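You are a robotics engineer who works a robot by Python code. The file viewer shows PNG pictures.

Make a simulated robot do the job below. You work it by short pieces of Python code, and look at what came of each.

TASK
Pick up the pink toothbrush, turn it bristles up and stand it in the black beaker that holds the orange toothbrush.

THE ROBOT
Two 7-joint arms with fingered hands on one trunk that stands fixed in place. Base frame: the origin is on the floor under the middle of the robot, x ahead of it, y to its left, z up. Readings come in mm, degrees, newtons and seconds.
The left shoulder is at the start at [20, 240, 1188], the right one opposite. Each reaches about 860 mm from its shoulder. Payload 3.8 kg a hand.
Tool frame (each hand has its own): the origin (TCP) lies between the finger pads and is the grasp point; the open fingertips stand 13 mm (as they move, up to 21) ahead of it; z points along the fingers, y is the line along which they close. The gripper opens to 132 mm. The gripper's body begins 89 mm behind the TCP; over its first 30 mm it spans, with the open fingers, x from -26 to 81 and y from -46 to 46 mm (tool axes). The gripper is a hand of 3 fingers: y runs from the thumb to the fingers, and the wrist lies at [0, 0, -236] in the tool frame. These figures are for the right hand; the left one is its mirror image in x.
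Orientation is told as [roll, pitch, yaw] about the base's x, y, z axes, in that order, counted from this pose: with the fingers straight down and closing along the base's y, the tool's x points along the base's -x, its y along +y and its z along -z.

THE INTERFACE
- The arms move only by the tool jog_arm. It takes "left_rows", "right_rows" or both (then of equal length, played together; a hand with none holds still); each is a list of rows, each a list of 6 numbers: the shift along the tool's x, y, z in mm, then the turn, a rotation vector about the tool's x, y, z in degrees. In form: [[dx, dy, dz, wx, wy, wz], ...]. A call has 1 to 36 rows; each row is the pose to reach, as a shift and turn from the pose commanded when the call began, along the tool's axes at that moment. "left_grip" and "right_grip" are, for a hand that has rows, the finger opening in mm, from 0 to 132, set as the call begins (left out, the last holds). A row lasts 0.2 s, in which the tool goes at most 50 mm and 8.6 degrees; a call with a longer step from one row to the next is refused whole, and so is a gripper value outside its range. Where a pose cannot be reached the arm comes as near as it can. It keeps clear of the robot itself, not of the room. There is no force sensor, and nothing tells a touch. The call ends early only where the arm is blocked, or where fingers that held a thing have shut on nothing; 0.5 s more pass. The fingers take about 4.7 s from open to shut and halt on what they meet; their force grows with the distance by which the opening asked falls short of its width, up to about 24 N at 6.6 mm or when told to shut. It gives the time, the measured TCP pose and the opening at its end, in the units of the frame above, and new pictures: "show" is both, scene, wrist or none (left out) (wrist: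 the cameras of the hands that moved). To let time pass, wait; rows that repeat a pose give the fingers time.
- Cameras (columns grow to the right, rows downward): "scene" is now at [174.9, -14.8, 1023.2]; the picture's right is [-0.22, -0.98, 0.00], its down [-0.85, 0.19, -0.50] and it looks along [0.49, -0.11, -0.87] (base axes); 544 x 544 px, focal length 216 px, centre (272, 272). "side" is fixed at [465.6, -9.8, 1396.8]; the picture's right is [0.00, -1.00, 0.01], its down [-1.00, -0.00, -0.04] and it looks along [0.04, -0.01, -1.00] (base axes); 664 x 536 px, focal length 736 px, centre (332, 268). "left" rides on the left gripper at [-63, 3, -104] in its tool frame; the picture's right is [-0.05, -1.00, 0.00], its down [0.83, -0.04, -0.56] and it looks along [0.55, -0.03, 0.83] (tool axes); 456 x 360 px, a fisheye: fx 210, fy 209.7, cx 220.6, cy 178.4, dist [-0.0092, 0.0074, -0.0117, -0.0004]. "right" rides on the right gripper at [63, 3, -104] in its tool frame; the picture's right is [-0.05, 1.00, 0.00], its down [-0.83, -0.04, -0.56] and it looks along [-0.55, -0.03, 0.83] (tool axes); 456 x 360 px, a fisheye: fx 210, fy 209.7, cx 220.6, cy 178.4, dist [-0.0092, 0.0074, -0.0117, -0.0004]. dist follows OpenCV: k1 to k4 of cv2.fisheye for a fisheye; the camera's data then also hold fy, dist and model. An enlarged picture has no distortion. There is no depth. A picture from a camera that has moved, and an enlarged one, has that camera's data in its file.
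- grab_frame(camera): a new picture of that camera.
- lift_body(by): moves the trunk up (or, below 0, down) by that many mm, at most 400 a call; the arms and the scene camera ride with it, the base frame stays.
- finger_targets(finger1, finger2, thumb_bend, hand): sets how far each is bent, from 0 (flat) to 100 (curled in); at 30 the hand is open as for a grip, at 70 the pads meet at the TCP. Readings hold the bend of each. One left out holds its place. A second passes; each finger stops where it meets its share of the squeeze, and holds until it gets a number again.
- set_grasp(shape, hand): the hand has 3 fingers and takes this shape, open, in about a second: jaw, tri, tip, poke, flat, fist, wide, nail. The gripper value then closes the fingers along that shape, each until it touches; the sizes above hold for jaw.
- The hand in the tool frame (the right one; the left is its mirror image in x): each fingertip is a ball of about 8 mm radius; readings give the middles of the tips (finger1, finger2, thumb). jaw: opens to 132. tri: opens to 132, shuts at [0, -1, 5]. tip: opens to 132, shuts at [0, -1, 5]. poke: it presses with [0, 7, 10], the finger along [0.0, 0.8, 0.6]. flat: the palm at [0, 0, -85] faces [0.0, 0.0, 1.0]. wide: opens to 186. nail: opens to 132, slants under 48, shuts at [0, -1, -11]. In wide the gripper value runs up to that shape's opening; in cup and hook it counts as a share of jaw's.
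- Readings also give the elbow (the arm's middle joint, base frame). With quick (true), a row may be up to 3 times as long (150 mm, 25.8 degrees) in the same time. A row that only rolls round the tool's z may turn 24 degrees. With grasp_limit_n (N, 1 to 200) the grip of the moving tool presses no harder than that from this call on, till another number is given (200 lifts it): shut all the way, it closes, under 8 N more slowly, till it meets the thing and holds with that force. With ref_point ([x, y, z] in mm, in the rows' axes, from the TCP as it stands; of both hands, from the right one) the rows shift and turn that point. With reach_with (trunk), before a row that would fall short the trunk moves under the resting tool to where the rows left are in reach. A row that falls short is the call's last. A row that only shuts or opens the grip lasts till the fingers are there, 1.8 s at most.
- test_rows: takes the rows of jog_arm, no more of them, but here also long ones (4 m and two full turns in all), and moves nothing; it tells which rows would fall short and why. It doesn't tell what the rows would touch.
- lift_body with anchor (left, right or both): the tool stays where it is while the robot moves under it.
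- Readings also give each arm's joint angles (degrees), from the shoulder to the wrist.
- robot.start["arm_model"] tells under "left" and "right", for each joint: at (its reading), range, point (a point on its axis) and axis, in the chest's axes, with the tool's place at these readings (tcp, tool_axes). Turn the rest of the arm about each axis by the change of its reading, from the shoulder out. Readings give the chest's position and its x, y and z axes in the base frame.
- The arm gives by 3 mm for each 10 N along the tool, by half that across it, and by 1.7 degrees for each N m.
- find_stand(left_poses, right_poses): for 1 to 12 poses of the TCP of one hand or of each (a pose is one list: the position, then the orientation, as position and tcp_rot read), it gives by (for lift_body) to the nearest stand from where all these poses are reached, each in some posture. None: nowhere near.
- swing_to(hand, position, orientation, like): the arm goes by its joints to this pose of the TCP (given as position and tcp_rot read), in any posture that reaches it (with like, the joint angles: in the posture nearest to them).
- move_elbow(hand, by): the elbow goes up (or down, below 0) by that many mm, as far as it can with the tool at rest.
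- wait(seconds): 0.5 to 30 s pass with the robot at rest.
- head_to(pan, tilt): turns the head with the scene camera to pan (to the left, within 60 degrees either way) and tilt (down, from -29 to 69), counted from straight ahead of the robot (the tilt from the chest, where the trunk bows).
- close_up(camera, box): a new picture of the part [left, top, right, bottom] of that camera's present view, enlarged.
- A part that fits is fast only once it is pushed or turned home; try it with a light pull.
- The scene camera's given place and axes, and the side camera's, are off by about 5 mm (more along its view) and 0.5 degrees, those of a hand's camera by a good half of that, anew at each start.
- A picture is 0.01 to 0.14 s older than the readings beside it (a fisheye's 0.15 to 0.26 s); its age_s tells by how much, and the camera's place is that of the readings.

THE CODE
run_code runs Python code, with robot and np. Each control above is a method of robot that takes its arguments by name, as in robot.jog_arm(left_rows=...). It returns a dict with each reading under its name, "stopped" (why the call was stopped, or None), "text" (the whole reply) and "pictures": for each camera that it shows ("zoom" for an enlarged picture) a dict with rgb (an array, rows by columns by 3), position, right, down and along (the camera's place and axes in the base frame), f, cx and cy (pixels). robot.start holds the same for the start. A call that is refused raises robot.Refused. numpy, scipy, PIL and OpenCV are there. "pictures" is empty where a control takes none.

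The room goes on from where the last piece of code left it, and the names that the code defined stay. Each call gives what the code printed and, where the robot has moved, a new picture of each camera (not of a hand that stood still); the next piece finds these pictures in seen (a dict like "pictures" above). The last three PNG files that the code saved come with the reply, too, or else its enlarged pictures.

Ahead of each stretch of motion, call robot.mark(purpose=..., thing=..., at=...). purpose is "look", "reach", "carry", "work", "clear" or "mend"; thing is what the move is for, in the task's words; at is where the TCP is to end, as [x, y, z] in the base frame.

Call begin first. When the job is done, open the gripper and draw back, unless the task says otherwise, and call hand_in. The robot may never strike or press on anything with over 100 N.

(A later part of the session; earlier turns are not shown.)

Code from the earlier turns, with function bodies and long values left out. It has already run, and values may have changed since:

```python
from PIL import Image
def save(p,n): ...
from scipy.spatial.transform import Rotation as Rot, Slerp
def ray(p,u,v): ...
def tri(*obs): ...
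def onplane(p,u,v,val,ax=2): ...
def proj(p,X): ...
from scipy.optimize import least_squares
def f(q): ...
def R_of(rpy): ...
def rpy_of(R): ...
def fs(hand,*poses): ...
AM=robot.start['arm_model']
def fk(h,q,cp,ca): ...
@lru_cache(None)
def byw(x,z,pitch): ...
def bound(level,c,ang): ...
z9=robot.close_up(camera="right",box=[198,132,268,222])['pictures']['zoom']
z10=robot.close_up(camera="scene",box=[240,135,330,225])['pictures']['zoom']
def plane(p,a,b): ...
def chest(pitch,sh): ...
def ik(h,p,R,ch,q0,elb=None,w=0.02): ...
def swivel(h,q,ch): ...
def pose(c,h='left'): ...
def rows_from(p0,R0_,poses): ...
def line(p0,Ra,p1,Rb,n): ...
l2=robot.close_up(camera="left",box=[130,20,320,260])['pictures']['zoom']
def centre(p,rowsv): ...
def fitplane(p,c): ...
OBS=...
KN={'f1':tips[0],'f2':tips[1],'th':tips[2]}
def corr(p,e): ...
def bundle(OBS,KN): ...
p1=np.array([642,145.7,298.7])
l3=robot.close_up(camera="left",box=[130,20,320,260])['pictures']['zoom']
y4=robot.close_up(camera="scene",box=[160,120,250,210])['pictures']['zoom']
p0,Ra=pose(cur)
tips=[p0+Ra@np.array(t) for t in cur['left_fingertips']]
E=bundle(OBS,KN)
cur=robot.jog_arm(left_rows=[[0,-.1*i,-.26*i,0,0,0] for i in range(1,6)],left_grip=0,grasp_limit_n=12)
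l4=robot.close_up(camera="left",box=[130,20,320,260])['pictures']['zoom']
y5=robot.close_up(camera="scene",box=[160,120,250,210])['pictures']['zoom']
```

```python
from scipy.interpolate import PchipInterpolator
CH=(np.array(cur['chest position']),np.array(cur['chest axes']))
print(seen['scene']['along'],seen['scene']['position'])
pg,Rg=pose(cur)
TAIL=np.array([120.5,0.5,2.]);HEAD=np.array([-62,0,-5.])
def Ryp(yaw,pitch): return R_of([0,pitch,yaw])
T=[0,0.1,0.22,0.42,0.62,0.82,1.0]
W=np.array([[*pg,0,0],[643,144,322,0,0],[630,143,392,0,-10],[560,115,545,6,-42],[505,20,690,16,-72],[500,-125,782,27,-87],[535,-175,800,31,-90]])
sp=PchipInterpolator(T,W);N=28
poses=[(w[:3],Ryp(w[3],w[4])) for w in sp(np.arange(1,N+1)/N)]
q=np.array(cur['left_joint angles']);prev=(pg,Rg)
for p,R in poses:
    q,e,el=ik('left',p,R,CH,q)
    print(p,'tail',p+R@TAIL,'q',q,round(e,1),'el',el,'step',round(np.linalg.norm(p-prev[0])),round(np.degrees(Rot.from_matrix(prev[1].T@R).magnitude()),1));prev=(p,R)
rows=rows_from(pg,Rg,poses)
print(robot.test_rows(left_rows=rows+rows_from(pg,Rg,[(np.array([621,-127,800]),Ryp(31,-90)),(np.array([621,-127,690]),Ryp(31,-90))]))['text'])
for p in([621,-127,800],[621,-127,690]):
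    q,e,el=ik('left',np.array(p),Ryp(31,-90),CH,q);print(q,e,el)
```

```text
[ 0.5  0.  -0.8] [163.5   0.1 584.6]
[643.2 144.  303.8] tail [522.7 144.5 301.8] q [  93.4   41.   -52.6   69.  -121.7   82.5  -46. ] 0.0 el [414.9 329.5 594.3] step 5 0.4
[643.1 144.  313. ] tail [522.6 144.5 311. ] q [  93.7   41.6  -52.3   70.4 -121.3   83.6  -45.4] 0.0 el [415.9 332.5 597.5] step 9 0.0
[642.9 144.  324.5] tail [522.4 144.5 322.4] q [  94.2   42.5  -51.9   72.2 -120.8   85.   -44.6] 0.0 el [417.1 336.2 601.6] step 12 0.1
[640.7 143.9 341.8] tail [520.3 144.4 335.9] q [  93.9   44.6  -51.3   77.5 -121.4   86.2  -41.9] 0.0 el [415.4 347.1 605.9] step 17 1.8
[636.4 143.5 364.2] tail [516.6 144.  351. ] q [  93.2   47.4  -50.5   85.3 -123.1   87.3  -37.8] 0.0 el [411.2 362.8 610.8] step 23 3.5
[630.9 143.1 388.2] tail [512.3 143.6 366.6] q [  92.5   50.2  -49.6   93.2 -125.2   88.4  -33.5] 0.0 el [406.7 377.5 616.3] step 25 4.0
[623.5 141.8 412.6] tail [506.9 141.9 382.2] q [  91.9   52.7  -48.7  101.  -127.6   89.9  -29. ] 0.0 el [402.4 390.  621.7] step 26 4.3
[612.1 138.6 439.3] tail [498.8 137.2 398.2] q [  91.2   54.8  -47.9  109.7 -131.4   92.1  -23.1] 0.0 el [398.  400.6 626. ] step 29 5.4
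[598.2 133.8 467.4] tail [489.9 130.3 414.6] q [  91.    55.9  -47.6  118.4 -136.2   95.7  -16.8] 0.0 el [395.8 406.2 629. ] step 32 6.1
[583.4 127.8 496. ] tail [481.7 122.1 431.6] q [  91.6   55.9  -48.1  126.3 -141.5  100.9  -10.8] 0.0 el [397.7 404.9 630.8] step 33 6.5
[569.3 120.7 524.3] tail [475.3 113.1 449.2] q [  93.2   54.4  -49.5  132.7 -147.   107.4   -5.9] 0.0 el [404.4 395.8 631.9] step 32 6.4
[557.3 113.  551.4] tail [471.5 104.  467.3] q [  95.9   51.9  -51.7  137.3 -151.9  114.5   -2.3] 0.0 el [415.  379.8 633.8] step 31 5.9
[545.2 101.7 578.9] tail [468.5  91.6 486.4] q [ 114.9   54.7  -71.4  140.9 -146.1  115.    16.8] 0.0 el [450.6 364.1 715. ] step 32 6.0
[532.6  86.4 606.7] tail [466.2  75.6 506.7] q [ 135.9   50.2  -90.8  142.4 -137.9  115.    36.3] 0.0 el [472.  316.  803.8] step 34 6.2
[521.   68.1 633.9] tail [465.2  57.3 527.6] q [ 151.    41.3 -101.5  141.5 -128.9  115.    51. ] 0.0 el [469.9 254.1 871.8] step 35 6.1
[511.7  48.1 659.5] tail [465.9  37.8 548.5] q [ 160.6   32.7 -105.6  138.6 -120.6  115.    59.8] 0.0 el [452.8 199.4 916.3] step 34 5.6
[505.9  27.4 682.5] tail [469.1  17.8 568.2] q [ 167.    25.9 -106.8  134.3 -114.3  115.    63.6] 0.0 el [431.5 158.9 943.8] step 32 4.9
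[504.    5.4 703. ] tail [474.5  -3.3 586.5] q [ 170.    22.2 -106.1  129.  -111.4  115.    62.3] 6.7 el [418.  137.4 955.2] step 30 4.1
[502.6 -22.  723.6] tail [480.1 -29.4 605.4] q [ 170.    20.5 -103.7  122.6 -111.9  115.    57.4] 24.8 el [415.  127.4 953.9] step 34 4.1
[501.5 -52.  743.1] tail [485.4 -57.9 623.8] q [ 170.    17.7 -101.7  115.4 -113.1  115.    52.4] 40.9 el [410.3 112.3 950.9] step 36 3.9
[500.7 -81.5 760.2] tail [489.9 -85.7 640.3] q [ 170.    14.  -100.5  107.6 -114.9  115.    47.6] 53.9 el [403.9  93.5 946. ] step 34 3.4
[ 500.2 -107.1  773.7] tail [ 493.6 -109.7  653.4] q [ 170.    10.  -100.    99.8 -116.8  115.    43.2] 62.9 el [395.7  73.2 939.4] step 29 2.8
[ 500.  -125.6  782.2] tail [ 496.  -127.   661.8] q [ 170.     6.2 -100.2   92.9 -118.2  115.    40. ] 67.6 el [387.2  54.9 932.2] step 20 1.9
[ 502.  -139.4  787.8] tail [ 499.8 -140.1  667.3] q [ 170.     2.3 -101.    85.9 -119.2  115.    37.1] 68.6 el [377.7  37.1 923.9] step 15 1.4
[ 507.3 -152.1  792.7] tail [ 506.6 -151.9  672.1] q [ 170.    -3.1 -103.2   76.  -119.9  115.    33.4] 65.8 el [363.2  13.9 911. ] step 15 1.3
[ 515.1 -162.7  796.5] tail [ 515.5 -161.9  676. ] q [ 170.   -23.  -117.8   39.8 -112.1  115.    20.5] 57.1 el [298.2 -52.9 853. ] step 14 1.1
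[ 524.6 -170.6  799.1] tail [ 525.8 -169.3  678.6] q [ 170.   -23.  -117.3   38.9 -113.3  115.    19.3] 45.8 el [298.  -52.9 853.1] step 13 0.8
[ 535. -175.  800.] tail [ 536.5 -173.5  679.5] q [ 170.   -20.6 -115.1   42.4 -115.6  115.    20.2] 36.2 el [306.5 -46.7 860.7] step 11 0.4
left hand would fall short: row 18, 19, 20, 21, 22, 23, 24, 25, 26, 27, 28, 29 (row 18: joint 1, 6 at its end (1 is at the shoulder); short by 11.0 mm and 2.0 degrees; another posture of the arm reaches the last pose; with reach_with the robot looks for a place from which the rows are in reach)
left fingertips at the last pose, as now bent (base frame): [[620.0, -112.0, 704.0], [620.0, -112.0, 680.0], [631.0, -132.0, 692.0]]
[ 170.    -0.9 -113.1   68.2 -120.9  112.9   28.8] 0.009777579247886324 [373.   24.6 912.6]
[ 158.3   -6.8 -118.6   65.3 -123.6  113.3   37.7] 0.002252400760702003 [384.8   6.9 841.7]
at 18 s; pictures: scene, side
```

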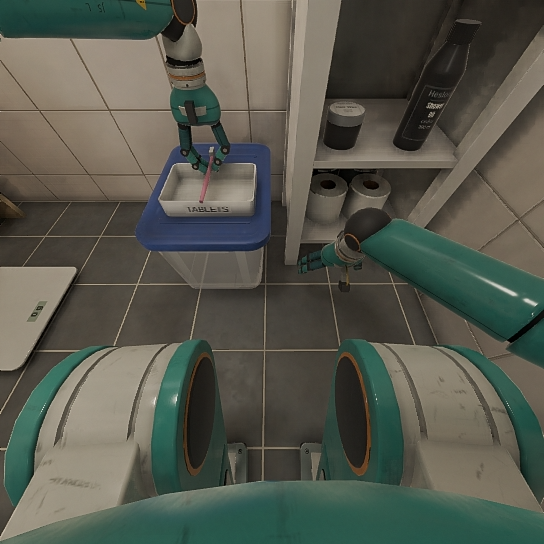

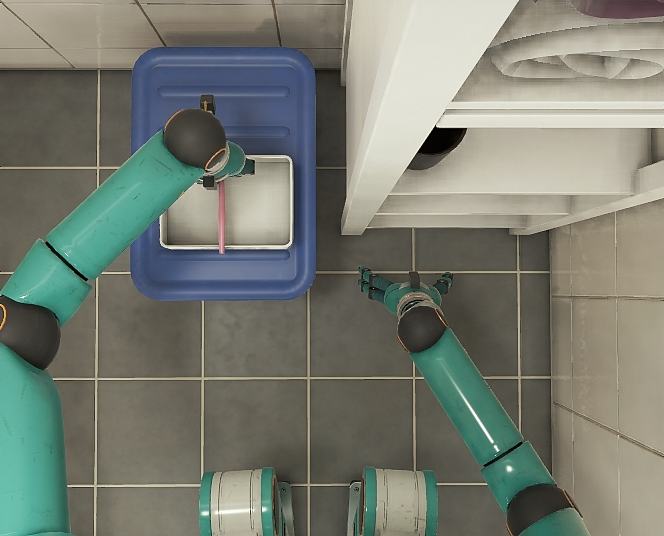

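```python
robot.mark(purpose="look",thing="black beaker",at=cur['left_position'])
r=robot.head_to(pan=-10,tilt=0);print(r['text'])
S2=r['pictures']['scene'];print(S2['position'],S2['along'])
u,v=proj(S2,[637,-125,650])[0];print(u,v)
y6=robot.close_up(camera="scene",box=[int(u-55),max(0,int(v-55)),int(u+55),int(v+55)])['pictures']['zoom'];
def saveg(p,n,k=2,g=0.6):
    a=(255*(p['rgb']/255.)**g).astype(np.uint8);Image.fromarray(a).resize((a.shape[1]*k,a.shape[0]*k),Image.LANCZOS).save(n)
saveg(y6,'y6.png')
```

```text
time: 18.9
left_position: [643.2, 144.0, 298.6]
left_tcp_rot: [0.4, -0.1, 0.1]
left_finger_gap: 7.0
left_shape: jaw
left_bend: [68.0, 68.0, 68.0]
left_fingertips: [[-11.9, 11.3, 5.4], [12.6, 10.8, 4.8], [-0.2, -11.1, 3.3]]
left_joint angles: [93.3, 40.7, -52.9, 68.5, -122.1, 82.1, -46.1]
left_elbow: [413.6, 329.8, 591.8]
right_position: [488.1, -149.8, 110.3]
right_tcp_rot: [0.1, -20.0, -0.2]
right_finger_gap: 132.0
right_shape: jaw
right_bend: [30.0, 30.0, 30.0]
right_fingertips: [[11.8, 74.2, 4.8], [-12.3, 74.0, 5.1], [-0.1, -75.1, 3.8]]
right_joint angles: [44.5, 16.9, -21.5, 80.9, -1.9, -58.0, -53.2]
right_elbow: [166.3, -291.1, 438.2]
trunk travel left (down, up): [-82.0, 400.0]
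chest position: [112.4, 0.1, 778.5]
chest axes: [[0.7, 0.0, -0.7141], [0.0, 1.0, 0.0], [0.7141, 0.0, 0.7]]
head pan, tilt: [-9.9, 23.0]
cut short: leg 1
[186.3 -16.5 636.2] [ 0.9 -0.2 -0.4]
287.0287719249169 172.72865494413526
at 19 s; pictures: scene, side, y6.png
```

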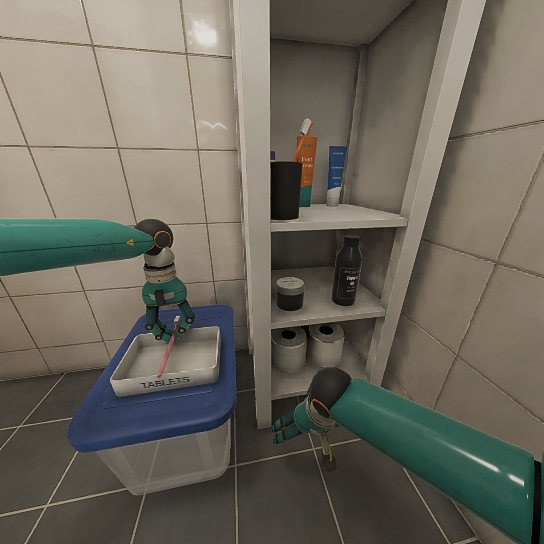

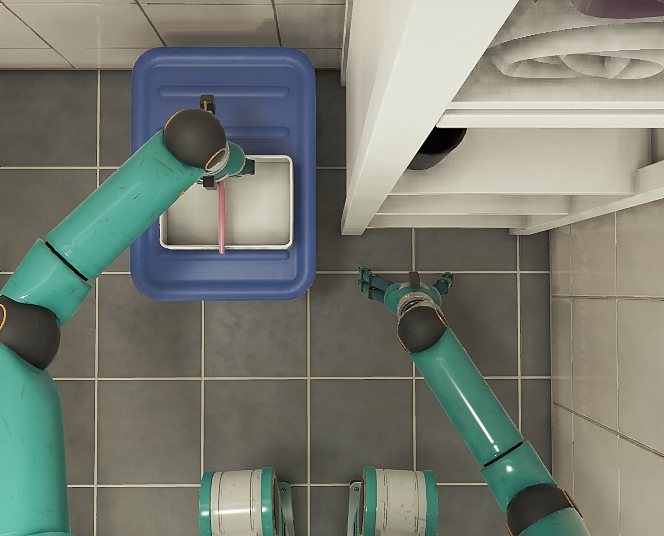

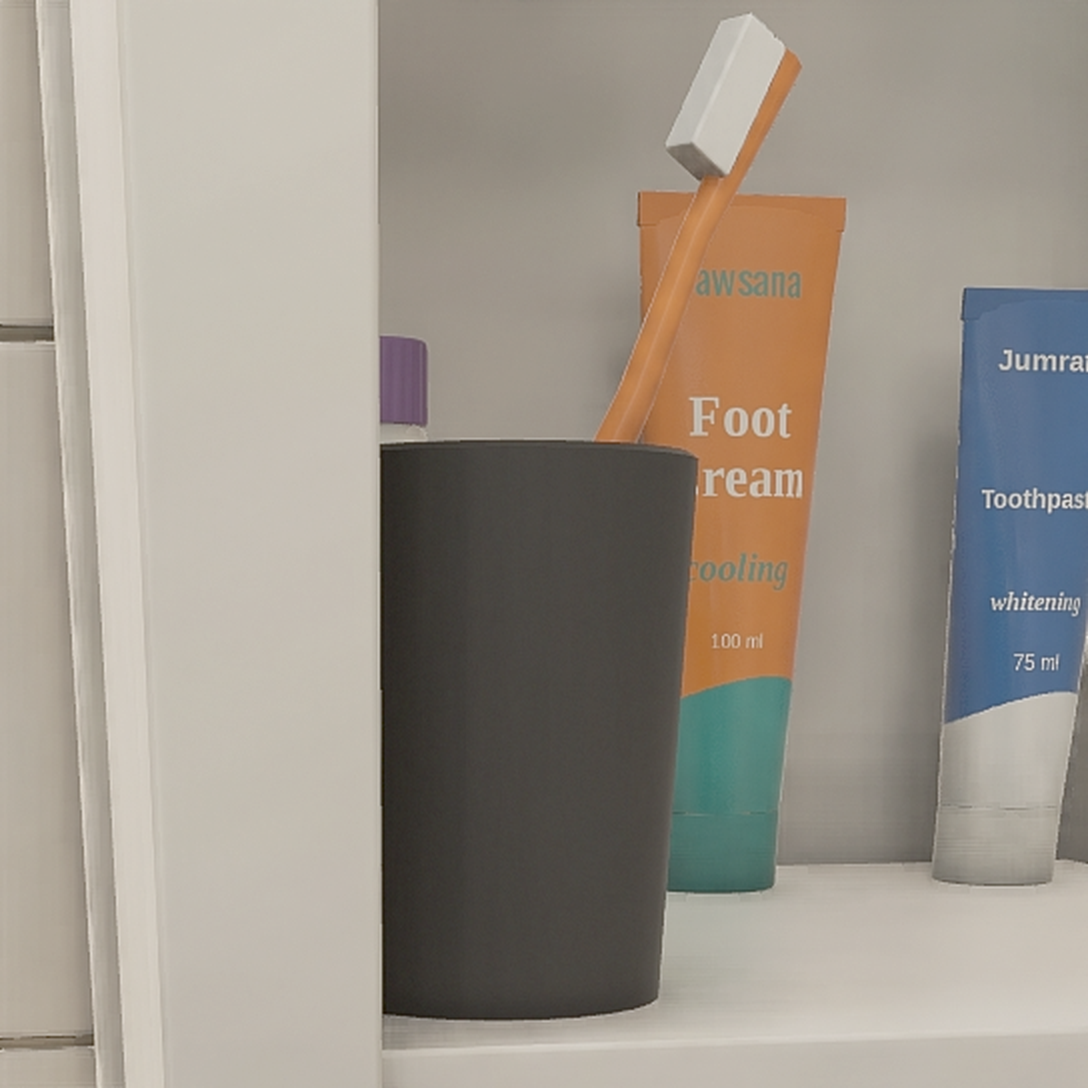

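```python
for n,a,b,c in(('oA',(724,19),(597,102),(267,845)),('oC',(786,47),(655,137),(197,800)),('oD',(727,175),(595,261),(265,701)),('oF',(666,147),(538,228),(335,741))):
    OBS[n]=[('scene',y6,a[0]/2,a[1]/2),('scene',z10,b[0]/2,b[1]/2),('right',z9,c[0]/2,c[1]/2)]
for k in('g1','g2','g3'): KN[k]=KN[k]+[-1.3,-1,0]
E=bundle(OBS,KN)
cy6=corr(y6,E['scene']);cz10=corr(z10,E['scene']);cz9=corr(z9,E['right'])
th=np.linspace(0,2*np.pi,1440)
def circ(c,z,r): return np.stack([c[0]+r*np.cos(th),c[1]+r*np.sin(th),z+0*th],1)
def dist(p,C,pts):
    U=proj(p,C);return [np.min(np.linalg.norm(U-np.array(a)/2,axis=1)) for a in pts]
RIM=[(cz9,[(314,462),(330,520),(420,600),(520,618),(620,597),(700,525),(728,435),(700,355),(610,297),(470,290),(380,335)]),(cz10,[(300,456),(375,446),(450,456),(530,496),(559,555),(520,634),(450,673),(370,682),(300,671)]),(cy6,[(400,443),(520,440),(660,446),(698,459)])]
BASE=[(cz9,[(345,150),(400,87),(490,63),(560,77),(605,112)]),(cz10,[(310,1011),(385,1024),(460,1009),(510,972)]),(cy6,[(400,1015),(500,1020),(600,1014),(650,1003)])]
def fb(q): return sum([dist(p,circ(q,q[2],q[3]),L) for p,L in RIM],[])+sum([dist(p,circ(q,q[4],q[5]),L) for p,L in BASE],[])
s=least_squares(fb,[637,-116,664,37,560,32],diff_step=1e-4);BK=s.x;print(BK,np.abs(s.fun).max())
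n1,c1=plane(cy6,(617/2,438/2),(682/2,270/2));n2,c2=plane(cz9,(548/2,297/2),(335/2,610/2))
for z in(568,600,630,664,690): print('orange',np.linalg.solve(np.array([n1,n2,[0,0,1]]),[c1,c2,z]))
print('post',onplane(cy6,190,220,575,0),onplane(cy6,190,220,615,0))
def Rh(yaw,pitch,lean=0): return R_of([0,pitch,yaw])@Rot.from_euler('z',lean,degrees=True).as_matrix()
print(-Rh(10,-90,10)[:,0])
```

```text
tail [522.4 143.9 295.4] [0.6 0.6 0.8]
headtop [704.1 144.8 309.1] [0.6 0.5 0.7]
headnear [679.2 144.3 308.7] [0.6 0.5 0.6]
f1 [648.8 173.7 321.9] [0.6 0.5 0.6]
f2 [625.4 173.8 322.6] [0.6 0.5 0.6]
th [636.9 116.6 323.3] [0.6 0.5 0.6]
g1 [654.4 164.3 293. ] [0.5 0.5 0.5]
g2 [630.5 164.2 293. ] [0.6 0.5 0.5]
g3 [642.7 126.3 292.8] [0.6 0.5 0.5]
oA [ 657.  -161.9  745.9] [1.7 1.1 1.6]
oC [ 651.7 -172.7  740.8] [1.6 1.2 1.6]
oD [ 649.8 -162.   719.3] [1.6 1.1 1.6]
oF [ 654.7 -150.9  724.4] [1.6 1.1 1.6]
cost 32.13539715541744 3.1114897826748424
{'side': array([-0. ,  0.9, -2.4, -0.2, -0. , -0. ]), 'scene': array([-1.2, -3. ,  1.6,  0.1,  0.1,  0. ]), 'left': array([ 0.5,  1.4, -2.4,  0.1,  0.1, -0. ]), 'right': array([ 0.9,  1.3,  1.9, -0.2,  0.1,  0.3])}
[ 636.9 -115.6  669.2   37.6  561.8   32.4] 10.475241688064521
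orange [ 663.3 -102.6  568. ]
orange [ 660.1 -114.8  600. ]
orange [ 657.2 -126.2  630. ]
orange [ 653.8 -139.1  664. ]
orange [ 651.3 -149.   690. ]
post [575.  -81.6 667.5] [615.  -88.4 670.6]
[ 0.  -0.2  1. ]
at 19 s; pictures: none, as the robot has not moved
```

```python
print(np.array(fb(BK)))
cy5=corr(y5,E['scene'])
for nm,(u,v),x in(('fing knuckle',(121,195),631),('fing base',(105,40),631),('fing j2',(190,287),631),('thumb knuckle',(424,165),643)):
    print(nm,Rg.T@(onplane(cy5,u,v,x,0)-pg))
T=[0,0.1,0.22,0.42,0.62,0.80,0.91,1.0]
W=np.array([[*pg,0,0,0],[643,144,322,0,0,0],[634,142,395,-2,-10,0],[585,105,550,-18,-42,0],[535,0,700,-26,-72,3],[538,-118,790,-14,-87,8],[565,-150,806,-2,-90,11],[598,-158,810,8,-90,12]])
sp=PchipInterpolator(T,W);N=28
poses=[(w[:3],Rh(*w[3:])) for w in sp(np.arange(1,N+1)/N)]
ins=[(np.array([624,-157,802]),Rh(15,-90,12)),(np.array([624,-146,746]),Rh(15,-90,12)),(np.array([624,-135,691]),Rh(15,-90,12)),(np.array([580,-147,695]),Rh(10,-90,12))]
def sim(poses,c):
    q=np.array(c['left_joint angles']);prev=pose(c)
    for p,R in poses:
        q,e,el=ik('left',p,R,CH,q)
        print(p,'tail',p+R@TAIL,'q',q,round(e,1),'el',el,'step',round(np.linalg.norm(p-prev[0])),round(np.degrees(Rot.from_matrix(prev[1].T@R).magnitude()),1));prev=(p,R)
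sim(poses+ins,cur)
print(robot.test_rows(left_rows=rows_from(pg,Rg,poses+ins))['text'])
```

```text
[ 0.4  0.4  0.9  0.4  2.1  1.2  1.8  1.2  2.7  2.4  2.   1.4  2.3  2.3
  0.1  0.2  0.4  2.3  2.1  2.2  1.5  1.8  1.5  0.6  1.1  0.5  0.3  1.8
  3.1  5.5  6.4  3.3  2.6  4.9  9.6  2.4 10.5]
fing knuckle [ 12.1  53.4 -38.2]
fing base [ 12.   41.3 -87.6]
fing j2 [12.2 39.5 -4.1]
thumb knuckle [  0.1 -52.9 -43.2]
[643.2 144.  303.6] tail [522.7 144.5 301.6] q [  93.4   40.9  -52.6   69.  -121.7   82.5  -46. ] 0.0 el [414.9 329.5 594.2] step 5 0.4
[643.1 144.  312.9] tail [522.6 144.5 310.9] q [  93.7   41.6  -52.3   70.4 -121.3   83.6  -45.4] 0.0 el [415.9 332.5 597.5] step 9 0.0
[642.9 144.  324.6] tail [522.4 144.5 322.5] q [  94.2   42.5  -51.9   72.2 -120.8   85.   -44.7] 0.0 el [417.2 336.2 601.6] step 12 0.1
[641.4 143.7 342.5] tail [521.  144.9 336.6] q [  94.1   44.5  -51.3   77.4 -121.3   86.2  -42.3] 0.0 el [415.9 346.8 606.5] step 18 1.8
[638.4 143.1 366. ] tail [518.6 145.6 352.8] q [  93.5   47.4  -50.5   84.9 -122.8   87.3  -39. ] 0.0 el [412.4 362.  612.3] step 24 3.5
[634.6 142.2 391.1] tail [516.1 146.5 369.5] q [  93.1   50.2  -49.7   92.5 -124.6   88.2  -35.7] 0.0 el [408.7 376.4 618.8] step 25 4.1
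[629.6 140.2 416.1] tail [513.2 147.5 385.7] q [  92.7   52.9  -48.8   99.8 -126.5   88.9  -33.2] 0.0 el [404.9 389.4 625.4] step 26 4.5
[621.9 135.8 443.1] tail [509.3 148.2 402. ] q [  92.2   55.6  -47.9  108.  -129.1   89.1  -31.2] 0.0 el [399.9 402.9 632.3] step 28 6.0
[612.5 129.3 471.5] tail [505.8 147.6 418.6] q [  91.5   58.3  -47.   116.2 -132.2   88.7  -29.8] 0.0 el [394.2 416.  639.1] step 31 6.9
[602.3 121.4 500.3] tail [503.2 144.8 435.9] q [  90.9   60.8  -45.8  123.8 -135.5   87.9  -28.8] 0.0 el [388.5 427.4 645.6] step 32 7.3
[592.1 112.3 528.9] tail [501.8 139.1 453.8] q [  90.4   62.7  -44.6  130.5 -138.9   87.1  -27.8] 0.0 el [384.  436.1 651.1] step 32 7.0
[582.8 102.5 556.6] tail [501.1 130.3 472.4] q [  90.4   63.7  -43.6  135.9 -142.2   87.   -26.5] 0.0 el [382.4 440.1 655.1] step 31 6.2
[572.1  89.  584.7] tail [499.9 116.9 492.3] q [  91.1   63.4  -43.1  140.7 -146.1   87.9  -25.2] 0.0 el [384.9 438.1 656.8] step 33 6.1
[560.3  71.4 613.3] tail [498.6  98.8 513.5] q [  77.2   40.3  -22.9  144.  -158.2  101.6  -48.6] 0.3 el [357.8 361.  543.6] step 36 6.3
[549.1  51.1 641.3] tail [498.1  77.3 535.3] q [  78.3   29.5  -20.   144.  -164.   105.4  -58.2] 13.4 el [359.8 305.5 522.3] step 36 6.1
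[540.2  29.4 667.9] tail [499.5  53.8 557.1] q [  85.2   32.5  -26.4  144.  -164.   104.6  -51.4] 22.1 el [389.8 306.5 552. ] step 35 5.6
[535.4   7.6 692.1] tail [503.8  29.9 577.9] q [  95.1   38.   -36.5  144.  -164.   103.3  -39.9] 24.1 el [424.2 315.2 601.6] step 33 4.7
[535.  -14.4 713.9] tail [511.1   5.8 597.5] q [ 110.6   45.1  -52.9  144.  -164.   101.8  -22.5] 18.8 el [458.  323.2 683.1] step 31 3.9
[535.3 -39.9 735.5] tail [518.4 -21.6 617.6] q [ 133.3   48.3  -76.6  144.  -164.   101.2   -0.2] 5.8 el [474.7 308.  794.8] step 33 4.0
[535.8 -66.5 755.9] tail [525.3 -49.5 637.1] q [ 141.5   42.8  -82.5  140.6 -164.   105.     5.3] 0.0 el [477.7 269.5 830.4] step 34 4.2
[536.6 -91.4 773.4] tail [531.5 -74.7 654.1] q [ 144.5   36.1  -82.9  135.  -164.   109.7    5.2] 0.0 el [478.  229.  840.9] step 30 4.2
[ 537.5 -111.8  786.4] tail [536.5 -94.4 667.1] q [ 146.8   30.5  -83.1  129.3 -163.9  113.2    4.7] 0.0 el [474.5 195.6 848. ] step 24 4.0
[ 540.1 -126.2  794.4] tail [ 541.6 -107.5  675.3] q [ 150.5   26.4  -85.4  124.1 -161.7  115.     6.5] 0.0 el [466.6 169.9 864. ] step 17 3.7
[ 548.5 -138.2  800.4] tail [ 551.6 -117.6  681.7] q [ 155.7   22.8  -89.3  117.9 -157.2  115.    10.2] 0.0 el [453.8 146.4 887.4] step 16 4.2
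[ 559.7 -147.2  804.6] tail [ 563.  -124.5  686.3] q [ 158.4   19.6  -91.6  111.4 -154.1  115.    11.1] 0.0 el [443.8 127.1 897.4] step 15 4.3
[ 570.8 -152.4  807.2] tail [ 572.8 -128.4  689.1] q [ 159.8   16.9  -92.8  105.5 -151.5  115.    11.1] 0.0 el [436.5 112.4 901. ] step 13 4.0
[ 583.6 -156.4  809.2] tail [ 583.8 -131.3  691.3] q [ 160.2   14.5  -93.4   99.3 -150.1  115.     9.9] 0.0 el [431.5  99.8 899.2] step 14 4.0
[ 598. -158.  810.] tail [ 596.4 -132.4  692.2] q [ 160.    12.3  -93.9   92.9 -149.4  114.9    8.5] 0.0 el [427.9  88.8 894.4] step 15 4.0
[ 624 -157  802] tail [ 619.3 -131.8  684.2] q [ 158.4    8.2  -95.5   81.5 -149.   114.5    7. ] 0.0 el [422.7  69.5 879.1] step 27 7.0
[ 624 -146  746] tail [ 619.3 -120.8  628.2] q [ 155.3    7.3 -101.5   84.2 -148.1  115.    14.7] 0.0 el [428.6  68.2 858. ] step 57 0.0
[ 624 -135  691] tail [ 619.3 -109.8  573.2] q [ 151.5    5.8 -107.1   85.  -148.   115.    21.4] 0.0 el [432.4  64.9 832.3] step 56 0.0
[ 580 -147  695] tail [ 577.5 -121.5  577.2] q [ 158.9    3.2 -110.3   93.4 -139.5  115.    29.7] 0.0 el [412.6  48.  866.6] step 46 5.0
left hand would fall short: row 14, 15, 16, 17, 18, 19, 20, 21 (row 14: joint 4 at its end (1 is at the shoulder); short by 6.0 mm and 1.0 degrees; another posture of the arm reaches the last pose; with reach_with the robot looks for a place from which the rows are in reach)
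left fingertips at the last pose, as now bent (base frame): [[584.0, -135.0, 712.0], [583.0, -130.0, 688.0], [586.0, -154.0, 695.0]]
at 19 s; pictures: scene, side
```

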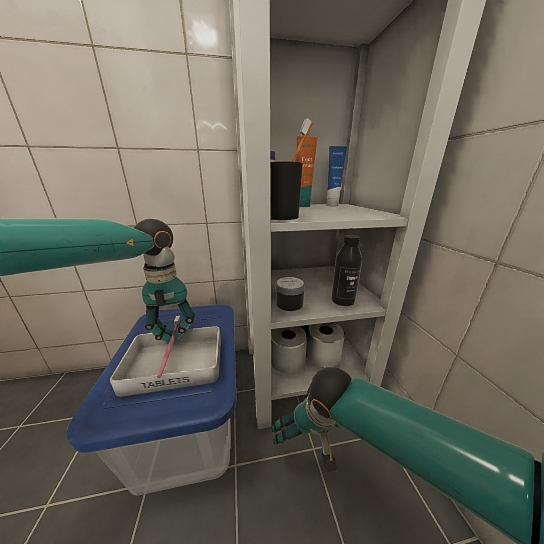

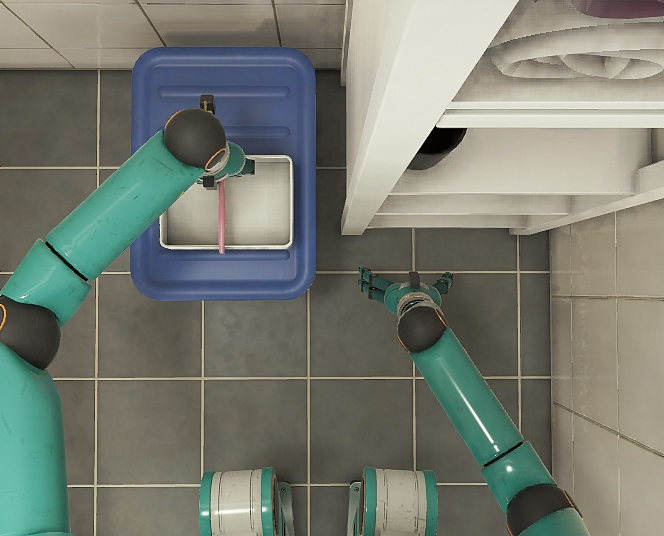

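```python
def chest_at(l):
    s=(l+400)/133;C=Rot.from_euler('y',45.6-8.3*s,degrees=True).as_matrix()
    return np.array([112.4-40.9*s,0.2,778.5+142.2*s]),C.T
def R_axis(a,yaw):
    x=-np.array(a,float)/np.linalg.norm(a);h=np.array([np.cos(np.radians(yaw)),np.sin(np.radians(yaw)),0]);h[2]=-(h@x)/x[2];z=h/np.linalg.norm(h)
    return np.array([x,np.cross(z,x),z]).T
rg=np.array(AM['left']['range'])
for l in(-400,-330,-280):
  for yaw in(15,22):
    for p,a in(([620,-140,803],[-6,-20,119]),([620,-142,689],[-10,-39,113])):
        ch=chest_at(l);R=R_axis(a,yaw);out=[]
        for ez in(-170,-80,0,80):
            q,e,el=ik('left',np.array(p),R,ch,np.array([130,5,-80,80,-150,110,0.]),elb=np.array([420,80,ch[0][2]-40+ez]),w=0.001)
            out.append(f"ez{el[2]:.0f} j1 {q[0]:.0f} j2 {q[1]:.0f} j4 {q[3]:.0f} j5 {q[4]:.0f} j6 {q[5]:.0f} e{e:.0f}")
        print(l,yaw,p[2],' | '.join(out))
```

```text
-400 15 803 ez900 j1 163 j2 9 j4 87 j5 -145 j6 115 e0 | ez900 j1 163 j2 9 j4 87 j5 -145 j6 115 e0 | ez900 j1 163 j2 9 j4 87 j5 -145 j6 115 e0 | ez900 j1 163 j2 9 j4 87 j5 -145 j6 115 e0
-400 15 689 ez834 j1 155 j2 -2 j4 80 j5 -144 j6 115 e0 | ez834 j1 155 j2 -2 j4 80 j5 -144 j6 115 e0 | ez835 j1 155 j2 -2 j4 80 j5 -144 j6 115 e0 | ez835 j1 155 j2 -2 j4 80 j5 -144 j6 115 e0
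-400 22 803 ez904 j1 166 j2 3 j4 77 j5 -136 j6 115 e0 | ez904 j1 166 j2 3 j4 78 j5 -136 j6 115 e0 | ez904 j1 166 j2 3 j4 78 j5 -136 j6 115 e0 | ez904 j1 166 j2 3 j4 78 j5 -136 j6 115 e0
-400 22 689 ez825 j1 156 j2 -8 j4 70 j5 -136 j6 115 e0 | ez826 j1 156 j2 -8 j4 70 j5 -136 j6 115 e0 | ez826 j1 156 j2 -8 j4 70 j5 -136 j6 115 e0 | ez826 j1 156 j2 -8 j4 70 j5 -136 j6 115 e0
-330 15 803 ez907 j1 147 j2 6 j4 81 j5 -156 j6 115 e1 | ez907 j1 147 j2 6 j4 81 j5 -156 j6 115 e0 | ez908 j1 147 j2 6 j4 82 j5 -156 j6 115 e0 | ez908 j1 147 j2 6 j4 82 j5 -156 j6 115 e0
-330 15 689 ez816 j1 133 j2 -3 j4 69 j5 -164 j6 114 e0 | ez816 j1 133 j2 -3 j4 69 j5 -164 j6 114 e0 | ez816 j1 133 j2 -3 j4 69 j5 -164 j6 114 e0 | ez836 j1 138 j2 -6 j4 68 j5 -154 j6 112 e0
-330 22 803 ez913 j1 150 j2 -0 j4 72 j5 -146 j6 115 e0 | ez914 j1 150 j2 -0 j4 72 j5 -146 j6 115 e0 | ez914 j1 150 j2 -0 j4 72 j5 -146 j6 115 e0 | ez914 j1 150 j2 -0 j4 72 j5 -146 j6 115 e0
-330 22 689 ez799 j1 131 j2 -9 j4 56 j5 -161 j6 115 e1 | ez800 j1 131 j2 -9 j4 56 j5 -161 j6 115 e0 | ez801 j1 132 j2 -9 j4 56 j5 -161 j6 115 e0 | ez814 j1 135 j2 -11 j4 56 j5 -152 j6 113 e0
-280 15 803 ez910 j1 135 j2 3 j4 75 j5 -164 j6 113 e0 | ez910 j1 135 j2 3 j4 75 j5 -164 j6 113 e0 | ez910 j1 135 j2 3 j4 75 j5 -164 j6 113 e0 | ez927 j1 139 j2 2 j4 75 j5 -157 j6 112 e0
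-280 15 689 ez829 j1 124 j2 -9 j4 56 j5 -164 j6 108 e0 | ez829 j1 124 j2 -9 j4 56 j5 -164 j6 108 e0 | ez829 j1 124 j2 -9 j4 56 j5 -164 j6 108 e0 | ez846 j1 128 j2 -12 j4 56 j5 -152 j6 106 e0
-280 22 803 ez897 j1 134 j2 -2 j4 65 j5 -163 j6 115 e1 | ez898 j1 134 j2 -2 j4 65 j5 -162 j6 115 e0 | ez898 j1 134 j2 -2 j4 65 j5 -162 j6 115 e0 | ez911 j1 137 j2 -3 j4 65 j5 -156 j6 114 e0
-280 22 689 ez802 j1 119 j2 -16 j4 39 j5 -164 j6 107 e0 | ez802 j1 119 j2 -16 j4 40 j5 -164 j6 107 e0 | ez803 j1 119 j2 -16 j4 40 j5 -164 j6 107 e0 | ez815 j1 123 j2 -18 j4 40 j5 -151 j6 105 e0
at 19 s; pictures: none, as the robot has not moved
```

```python
def ikm(p,R,ch,q0):
    def f(q):
        P,Q,pts=fk('left',q,*ch);m=np.minimum(q-rg[:,0],rg[:,1]-q)
        return [*(P-p),*(200*Rot.from_matrix(Q@R.T).as_rotvec()),*(0.01*(q-q0)),*(0.002*np.maximum(0,22-m)**2)]
    s=least_squares(f,q0);return s.x,np.min(np.minimum(s.x-rg[:,0],rg[:,1]-s.x)),fk('left',s.x,*ch)[2][3]
HP=np.array([[24,54,-38],[-24,54,-38],[24,40,-4],[-24,40,-4],[20,11,14],[-20,11,14],[0,-11,14],[0,-53,-43],[0,-36,-10],[26,46,-89],[-85,20,-89],[-85,-20,-89],TAIL,HEAD+[0,0,12]])
def postgap(p,R):
    X=p+HP@R.T;d=np.maximum(0,np.maximum([575,-82]-X[:,:2],X[:,:2]-[900,-42]));return np.linalg.norm(d,axis=1).min()
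def sim(poses,ch,q,prev):
    for p,R in poses:
        q,m,el=ikm(p,R,ch,q)
        print(p.round(),'tail',(p+R@TAIL).round(),'q',q.round(),'m',round(m),'el',el.round(),'step',round(np.linalg.norm(p-prev[0])),round(np.degrees(Rot.from_matrix(prev[1].T@R).magnitude()),1),'post',round(postgap(p,R)));prev=(p,R)
def carry(ps,N=24):
    T=[0,0.12,0.36,0.58,0.78,0.9,1.0]
    W=np.array([[*ps,0,0,0],[ps[0]-12,ps[1]-10,ps[2]+40,-3,-9,0],[560,50,575,-18,-42,0],[530,-75,705,-22,-72,4],[548,-140,792,-9,-87,8],[577,-150,808,2,-90,10],[603,-147,810,9,-91,10]])
    return [(w[:3],Rh(*w[3:])) for w in PchipInterpolator(T,W)(np.arange(1,N+1)/N)]
ins=[(np.array([620,-141,803]),R_axis([-5,-21,119],14)),(np.array([620,-141,745]),R_axis([-8,-30,117],16)),(np.array([620,-142,689]),R_axis([-9,-38,113],18)),(np.array([585,-154,692]),R_axis([-9,-38,113],14)),(np.array([530,-165,700]),R_axis([0,-38,113],0))]
ps=pg+[0,0,110]
sim(carry(ps)+ins,chest_at(-290),np.array(cur['left_joint angles']),(ps,Rg))
```

```text
[641. 142. 421.] tail [520. 144. 413.] q [  90.   36.  -55.   61. -122.   78.  -50.] m 37 el [392. 311. 723.] step 13 2.6 post 131
[636. 138. 435.] tail [516. 143. 421.] q [  89.   39.  -54.   69. -124.   78.  -46.] m 37 el [387. 328. 723.] step 15 3.4 post 128
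[630. 133. 451.] tail [512. 140. 429.] q [  87.   42.  -54.   77. -127.   78.  -42.] m 37 el [382. 344. 725.] step 18 4.0 post 123
[621. 125. 469.] tail [505. 136. 438.] q [  86.   45.  -54.   87. -130.   79.  -38.] m 34 el [375. 361. 726.] step 22 5.1 post 115
[608. 113. 490.] tail [497. 129. 448.] q [  84.   47.  -55.   96. -135.   79.  -35.] m 29 el [368. 375. 726.] step 28 6.2 post 104
[593.  97. 513.] tail [488. 119. 459.] q [  83.   49.  -55.  106. -141.   79.  -31.] m 23 el [361. 386. 725.] step 31 6.9 post 92
[579.  80. 536.] tail [481. 106. 471.] q [  83.   51.  -56.  114. -147.   79.  -27.] m 17 el [358. 393. 728.] step 33 7.0 post 83
[566.  62. 560.] tail [477.  89. 484.] q [  87.   53.  -64.  120. -152.   77.  -20.] m 12 el [368. 398. 750.] step 33 6.7 post 75
[557.  43. 584.] tail [477.  71. 498.] q [  97.   55.  -76.  125. -157.   76.   -8.] m 7 el [391. 392. 791.] step 31 6.0 post 64
[549.  20. 608.] tail [478.  47. 515.] q [ 114.   53.  -95.  128. -162.   76.    9.] m 2 el [421. 362. 853.] step 35 6.3 post 47
[542.  -6. 634.] tail [482.  20. 533.] q [ 139.   42. -122.  130. -165.   75.   37.] m -1 el [442. 274. 960.] step 37 6.4 post 21
[536. -32. 660.] tail [487.  -8. 552.] q [ 154.   26. -134.  130. -163.   77.   57.] m 1 el [ 421.  177. 1025.] step 37 6.2 post 8
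[531. -57. 685.] tail [494. -34. 572.] q [ 159.   19. -135.  129. -162.   81.   62.] m 2 el [ 403.  136. 1041.] step 35 5.6 post 17
[530. -76. 707.] tail [501. -55. 592.] q [ 161.   17. -133.  128. -160.   84.   61.] m 4 el [ 394.  120. 1046.] step 30 4.6 post 23
[531. -94. 728.] tail [510. -74. 611.] q [ 161.   15. -130.  126. -158.   88.   59.] m 6 el [ 391.  112. 1046.] step 28 4.1 post 25
[ 534. -110.  750.] tail [520. -92. 631.] q [ 160.   15. -126.  123. -155.   92.   54.] m 9 el [ 392.  108. 1041.] step 27 4.4 post 28
[ 539. -124.  769.] tail [ 531. -107.  650.] q [ 158.   14. -121.  119. -153.   96.   49.] m 11 el [ 393.  102. 1033.] step 24 4.6 post 28
[ 544. -135.  784.] tail [ 540. -118.  665.] q [ 157.   12. -118.  114. -151.  100.   45.] m 13 el [ 392.   94. 1026.] step 20 4.4 post 30
[ 550. -141.  794.] tail [ 549. -123.  675.] q [ 157.   10. -117.  110. -148.  102.   42.] m 13 el [ 389.   85. 1021.] step 13 3.9 post 29
[ 559. -146.  801.] tail [ 560. -127.  683.] q [ 157.    8. -116.  105. -146.  103.   40.] m 12 el [ 385.   75. 1017.] step 13 4.1 post 27
[ 570. -149.  806.] tail [ 572. -128.  688.] q [ 157.    6. -116.  100. -143.  103.   38.] m 12 el [ 380.   64. 1013.] step 13 4.2 post 25
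[ 581. -150.  809.] tail [ 582. -128.  690.] q [ 157.    4. -117.   95. -140.  103.   37.] m 12 el [ 376.   55. 1009.] step 11 3.5 post 25
[ 592. -149.  810.] tail [ 593. -128.  691.] q [ 157.    3. -118.   90. -138.  102.   36.] m 13 el [ 373.   48. 1005.] step 11 3.1 post 24
[ 603. -147.  810.] tail [ 604. -125.  691.] q [ 156.    1. -119.   86. -136.  102.   35.] m 13 el [ 371.   44. 1000.] step 11 2.7 post 23
[ 620 -141  803] tail [ 627. -119.  685.] q [ 155.   -4. -125.   77. -133.  102.   36.] m 13 el [361.  24. 982.] step 19 6.3 post 13
[ 620 -141  745] tail [ 630. -110.  629.] q [ 146.  -11. -131.   68. -134.  103.   35.] m 12 el [356.   5. 922.] step 58 5.2 post 14
[ 620 -142  689] tail [ 631. -103.  576.] q [ 131.  -14. -131.   53. -145.  106.   27.] m 9 el [351.   7. 843.] step 56 4.9 post 17
[ 585 -154  692] tail [ 596. -115.  579.] q [ 137.  -15. -131.   64. -140.  108.   32.] m 7 el [346.  -3. 870.] step 37 4.1 post 29
[ 530 -165  700] tail [ 532. -126.  586.] q [ 151.  -11. -127.   91. -136.  104.   42.] m 11 el [344.  -3. 946.] step 57 16.6 post 62
at 19 s; pictures: none, as the robot has not moved
```

```python
def carry(ps,N=25):
    T=[0,0.11,0.32,0.54,0.76,0.89,1.0]
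    W=np.array([[*ps,0,0,0],[ps[0]-16,ps[1]-8,ps[2]+45,-1,-5,0],[535,50,610,-10,-24,0],[500,-95,730,-16,-50,0],[535,-160,795,-9,-76,5],[572,-158,810,1,-87,8],[603,-147,811,9,-91,10]])
    return [(w[:3],Rh(*w[3:])) for w in PchipInterpolator(T,W)(np.arange(1,N+1)/N)]
sim(carry(ps),chest_at(-290),np.array(cur['left_joint angles']),(ps,Rg))
```

```text
[640. 143. 422.] tail [519. 143. 417.] q [  91.   36.  -54.   60. -121.   79.  -50.] m 36 el [394. 308. 724.] step 14 1.4 post 132
[633. 139. 439.] tail [513. 141. 430.] q [  90.   39.  -54.   67. -122.   80.  -46.] m 35 el [390. 324. 726.] step 18 1.9 post 128
[625. 135. 459.] tail [505. 137. 445.] q [  89.   41.  -54.   76. -123.   82.  -42.] m 33 el [387. 340. 730.] step 22 2.3 post 124
[610. 125. 485.] tail [491. 130. 465.] q [  88.   44.  -53.   86. -125.   85.  -37.] m 30 el [383. 355. 734.] step 32 3.1 post 114
[590. 110. 516.] tail [473. 119. 489.] q [  88.   46.  -53.   96. -127.   88.  -32.] m 27 el [381. 366. 739.] step 40 3.9 post 100
[568.  91. 550.] tail [454. 104. 515.] q [  89.   47.  -52.  106. -129.   92.  -27.] m 23 el [382. 369. 744.] step 44 4.4 post 85
[549.  71. 582.] tail [437.  88. 539.] q [  90.   47.  -53.  114. -131.   95.  -22.] m 20 el [387. 365. 751.] step 43 4.6 post 79
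[535.  50. 610.] tail [427.  69. 559.] q [  94.   46.  -55.  119. -132.   98.  -17.] m 17 el [397. 356. 763.] step 38 4.4 post 65
[526.  26. 635.] tail [423.  48. 576.] q [  99.   45.  -59.  123. -133.   99.  -12.] m 16 el [411. 341. 782.] step 36 4.5 post 47
[517.  -2. 659.] tail [419.  20. 592.] q [ 105.   43.  -64.  125. -135.   99.   -7.] m 16 el [426. 319. 806.] step 39 4.9 post 27
[509. -33. 682.] tail [418.  -9. 607.] q [ 112.   40.  -69.  126. -136.   99.   -1.] m 16 el [439. 291. 833.] step 39 5.0 post 14
[504. -62. 703.] tail [420. -38. 620.] q [ 119.   36.  -73.  125. -138.   99.    4.] m 16 el [447. 263. 861.] step 36 5.0 post 23
[500. -86. 722.] tail [424. -63. 632.] q [ 124.   33.  -78.  125. -139.   99.    9.] m 16 el [450. 237. 886.] step 31 4.9 post 34
[ 500. -103.  738.] tail [431. -83. 641.] q [ 129.   31.  -82.  124. -141.   99.   14.] m 16 el [450. 216. 910.] step 24 4.8 post 47
[ 504. -120.  752.] tail [ 443. -101.  650.] q [ 134.   28.  -86.  122. -143.   99.   18.] m 16 el [446. 195. 932.] step 22 5.0 post 51
[ 510. -135.  766.] tail [ 458. -118.  658.] q [ 139.   25.  -90.  119. -144.   99.   21.] m 16 el [440. 172. 954.] step 21 5.1 post 51
[ 518. -148.  777.] tail [ 475. -132.  666.] q [ 144.   21.  -94.  116. -145.   99.   25.] m 16 el [430. 150. 975.] step 19 5.1 post 52
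[ 526. -157.  787.] tail [ 493. -141.  673.] q [ 148.   18.  -99.  113. -145.   99.   29.] m 16 el [419. 129. 993.] step 16 4.9 post 53
[ 535. -160.  795.] tail [ 510. -145.  678.] q [ 151.   15. -103.  110. -145.   99.   32.] m 16 el [ 409.  112. 1006.] step 12 4.6 post 52
[ 545. -160.  801.] tail [ 528. -145.  683.] q [ 154.   13. -106.  107. -145.  100.   34.] m 15 el [ 400.   98. 1012.] step 12 4.6 post 48
[ 557. -159.  807.] tail [ 546. -144.  688.] q [ 155.   10. -109.  103. -144.  101.   35.] m 14 el [ 391.   83. 1013.] step 13 4.9 post 41
[ 569. -158.  810.] tail [ 564. -141.  691.] q [ 156.    7. -112.   98. -142.  102.   36.] m 13 el [ 384.   69. 1011.] step 13 4.5 post 35
[ 580. -156.  810.] tail [ 578. -138.  691.] q [ 156.    5. -114.   94. -140.  102.   35.] m 13 el [ 378.   58. 1008.] step 12 3.7 post 32
[ 592. -152.  811.] tail [ 592. -132.  692.] q [ 156.    3. -117.   90. -138.  102.   35.] m 13 el [ 374.   50. 1004.] step 12 3.4 post 28
[ 603. -147.  811.] tail [ 604. -125.  692.] q [ 156.    2. -118.   86. -137.  102.   34.] m 13 el [ 371.   44. 1000.] step 12 3.1 post 23
at 19 s; pictures: none, as the robot has not moved
```

```python
robot.mark(purpose="carry",thing="pink toothbrush",at=ps.tolist())
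cur=robot.lift_body(by=110);print(cur['text'])
CH=(np.array(cur['chest position']),np.array(cur['chest axes']))
def carry(ps,N=25):
    T=[0,0.11,0.32,0.54,0.76,0.89,1.0]
    W=np.array([[*ps,0,0,0],[ps[0]-22,ps[1]-10,ps[2]+45,-1,-5,0],[512,40,605,-10,-24,0],[485,-105,730,-16,-50,0],[530,-160,795,-9,-76,5],[570,-158,810,1,-87,8],[603,-147,811,9,-91,10]])
    return [(w[:3],Rh(*w[3:])) for w in PchipInterpolator(T,W)(np.arange(1,N+1)/N)]
p0,Ra=pose(cur);poses=carry(p0)
sim(poses,CH,np.array(cur['left_joint angles']),(p0,Ra))
print(robot.test_rows(left_rows=rows_from(p0,Ra,poses+ins))['text'])
l5=robot.close_up(camera="left",box=[130,20,320,260])['pictures']['zoom'];save(l5,'l5.png')
```

```text
time: 20.8
left_position: [642.5, 144.7, 408.0]
left_tcp_rot: [0.2, 0.0, -0.1]
left_finger_gap: 7.0
left_shape: jaw
left_bend: [68.0, 68.0, 68.0]
left_fingertips: [[-11.9, 11.3, 5.4], [12.6, 10.8, 4.8], [-0.2, -11.1, 3.3]]
left_joint angles: [95.7, 35.4, -66.3, 52.1, -110.6, 72.8, -51.7]
left_elbow: [406.3, 295.0, 744.5]
right_position: [488.5, -150.4, 218.5]
right_tcp_rot: [0.0, -19.9, 0.3]
right_finger_gap: 132.0
right_shape: jaw
right_bend: [30.0, 30.0, 30.0]
right_fingertips: [[11.8, 74.2, 4.8], [-12.3, 74.0, 5.1], [-0.1, -75.1, 3.8]]
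right_joint angles: [46.4, 19.3, -29.8, 70.9, 3.6, -53.8, -48.1]
right_elbow: [184.0, -298.0, 569.4]
trunk travel left (down, up): [-192.0, 290.0]
chest position: [77.1, -0.4, 898.5]
chest axes: [[0.7805, 0.0, -0.6251], [0.0, 1.0, 0.0], [0.6251, 0.0, 0.7805]]
head pan, tilt: [-9.9, 23.0]
[637. 143. 422.] tail [517. 144. 417.] q [  95.   39.  -66.   60. -112.   73.  -48.] m 42 el [403. 314. 749.] step 15 1.5 post 132
[628. 139. 439.] tail [508. 141. 430.] q [  95.   42.  -66.   68. -114.   74.  -43.] m 41 el [400. 331. 754.] step 19 1.9 post 128
[617. 133. 458.] tail [498. 136. 445.] q [  94.   45.  -66.   77. -116.   76.  -37.] m 39 el [397. 348. 761.] step 23 2.3 post 122
[599. 122. 484.] tail [480. 127. 464.] q [  94.   48.  -66.   88. -119.   78.  -31.] m 37 el [393. 364. 769.] step 33 3.1 post 111
[574. 105. 514.] tail [457. 114. 487.] q [  95.   51.  -65.   99. -122.   81.  -24.] m 34 el [392. 374. 776.] step 42 3.9 post 96
[548.  84. 546.] tail [433.  98. 511.] q [  96.   52.  -65.  109. -125.   85.  -18.] m 30 el [393. 376. 783.] step 46 4.4 post 87
[526.  62. 577.] tail [414.  79. 534.] q [  98.   51.  -65.  117. -128.   89.  -13.] m 26 el [399. 369. 789.] step 44 4.6 post 77
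[512.  40. 605.] tail [404.  59. 554.] q [ 100.   48.  -65.  122. -130.   93.   -8.] m 22 el [408. 355. 795.] step 38 4.4 post 61
[504.  15. 631.] tail [401.  37. 572.] q [ 104.   45.  -66.  125. -132.   96.   -5.] m 19 el [419. 333. 804.] step 36 4.5 post 48
[497. -14. 656.] tail [400.   9. 589.] q [ 109.   42.  -69.  126. -134.   98.   -0.] m 17 el [432. 306. 823.] step 39 4.9 post 28
[492. -45. 680.] tail [401. -21. 605.] q [ 116.   38.  -73.  126. -135.   99.    5.] m 16 el [442. 275. 849.] step 39 5.0 post 32
[488. -73. 702.] tail [404. -50. 619.] q [ 122.   34.  -77.  126. -136.   99.    9.] m 16 el [448. 245. 877.] step 36 5.0 post 39
[485. -97. 722.] tail [409. -74. 631.] q [ 128.   31.  -81.  125. -138.   99.   14.] m 16 el [448. 219. 903.] step 30 4.9 post 52
[ 486. -112.  738.] tail [417. -92. 641.] q [ 133.   28.  -85.  124. -139.   99.   18.] m 16 el [446. 199. 927.] step 22 4.8 post 64
[ 490. -127.  752.] tail [ 430. -108.  650.] q [ 137.   26.  -88.  122. -141.   99.   22.] m 16 el [441. 179. 949.] step 21 5.0 post 65
[ 498. -140.  766.] tail [ 447. -123.  658.] q [ 142.   23.  -92.  119. -142.   99.   25.] m 16 el [433. 160. 969.] step 20 5.1 post 63
[ 508. -150.  777.] tail [ 466. -134.  666.] q [ 146.   20.  -96.  116. -143.   99.   28.] m 16 el [424. 141. 987.] step 19 5.1 post 61
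[ 519. -157.  787.] tail [ 486. -142.  673.] q [ 150.   17. -100.  113. -144.   99.   31.] m 16 el [ 414.  123. 1001.] step 16 4.9 post 59
[ 530. -160.  795.] tail [ 505. -145.  678.] q [ 152.   15. -104.  111. -144.   99.   33.] m 16 el [ 405.  108. 1011.] step 13 4.6 post 55
[ 541. -160.  801.] tail [ 524. -145.  683.] q [ 154.   12. -107.  107. -144.  100.   35.] m 15 el [ 397.   95. 1015.] step 13 4.6 post 50
[ 554. -159.  807.] tail [ 543. -144.  688.] q [ 155.   10. -110.  103. -143.  101.   36.] m 14 el [ 389.   80. 1015.] step 14 4.9 post 42
[ 567. -158.  810.] tail [ 561. -141.  691.] q [ 156.    7. -112.   98. -142.  102.   36.] m 13 el [ 382.   67. 1013.] step 13 4.5 post 36
[ 579. -156.  810.] tail [ 577. -138.  691.] q [ 156.    5. -115.   94. -140.  102.   36.] m 13 el [ 376.   57. 1010.] step 12 3.7 post 32
[ 591. -152.  811.] tail [ 591. -132.  692.] q [ 156.    3. -117.   90. -138.  102.   36.] m 13 el [ 373.   49. 1005.] step 13 3.4 post 28
[ 603. -147.  811.] tail [ 604. -125.  692.] q [ 156.    1. -119.   86. -137.  102.   35.] m 13 el [ 370.   43. 1001.] step 13 3.1 post 23
every row is in reach
left fingertips at the last pose, as now bent (base frame): [[536.0, -158.0, 717.0], [536.0, -151.0, 694.0], [535.0, -175.0, 699.0]]
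at 21 s; pictures: scene, right, left, side, l5.png
```

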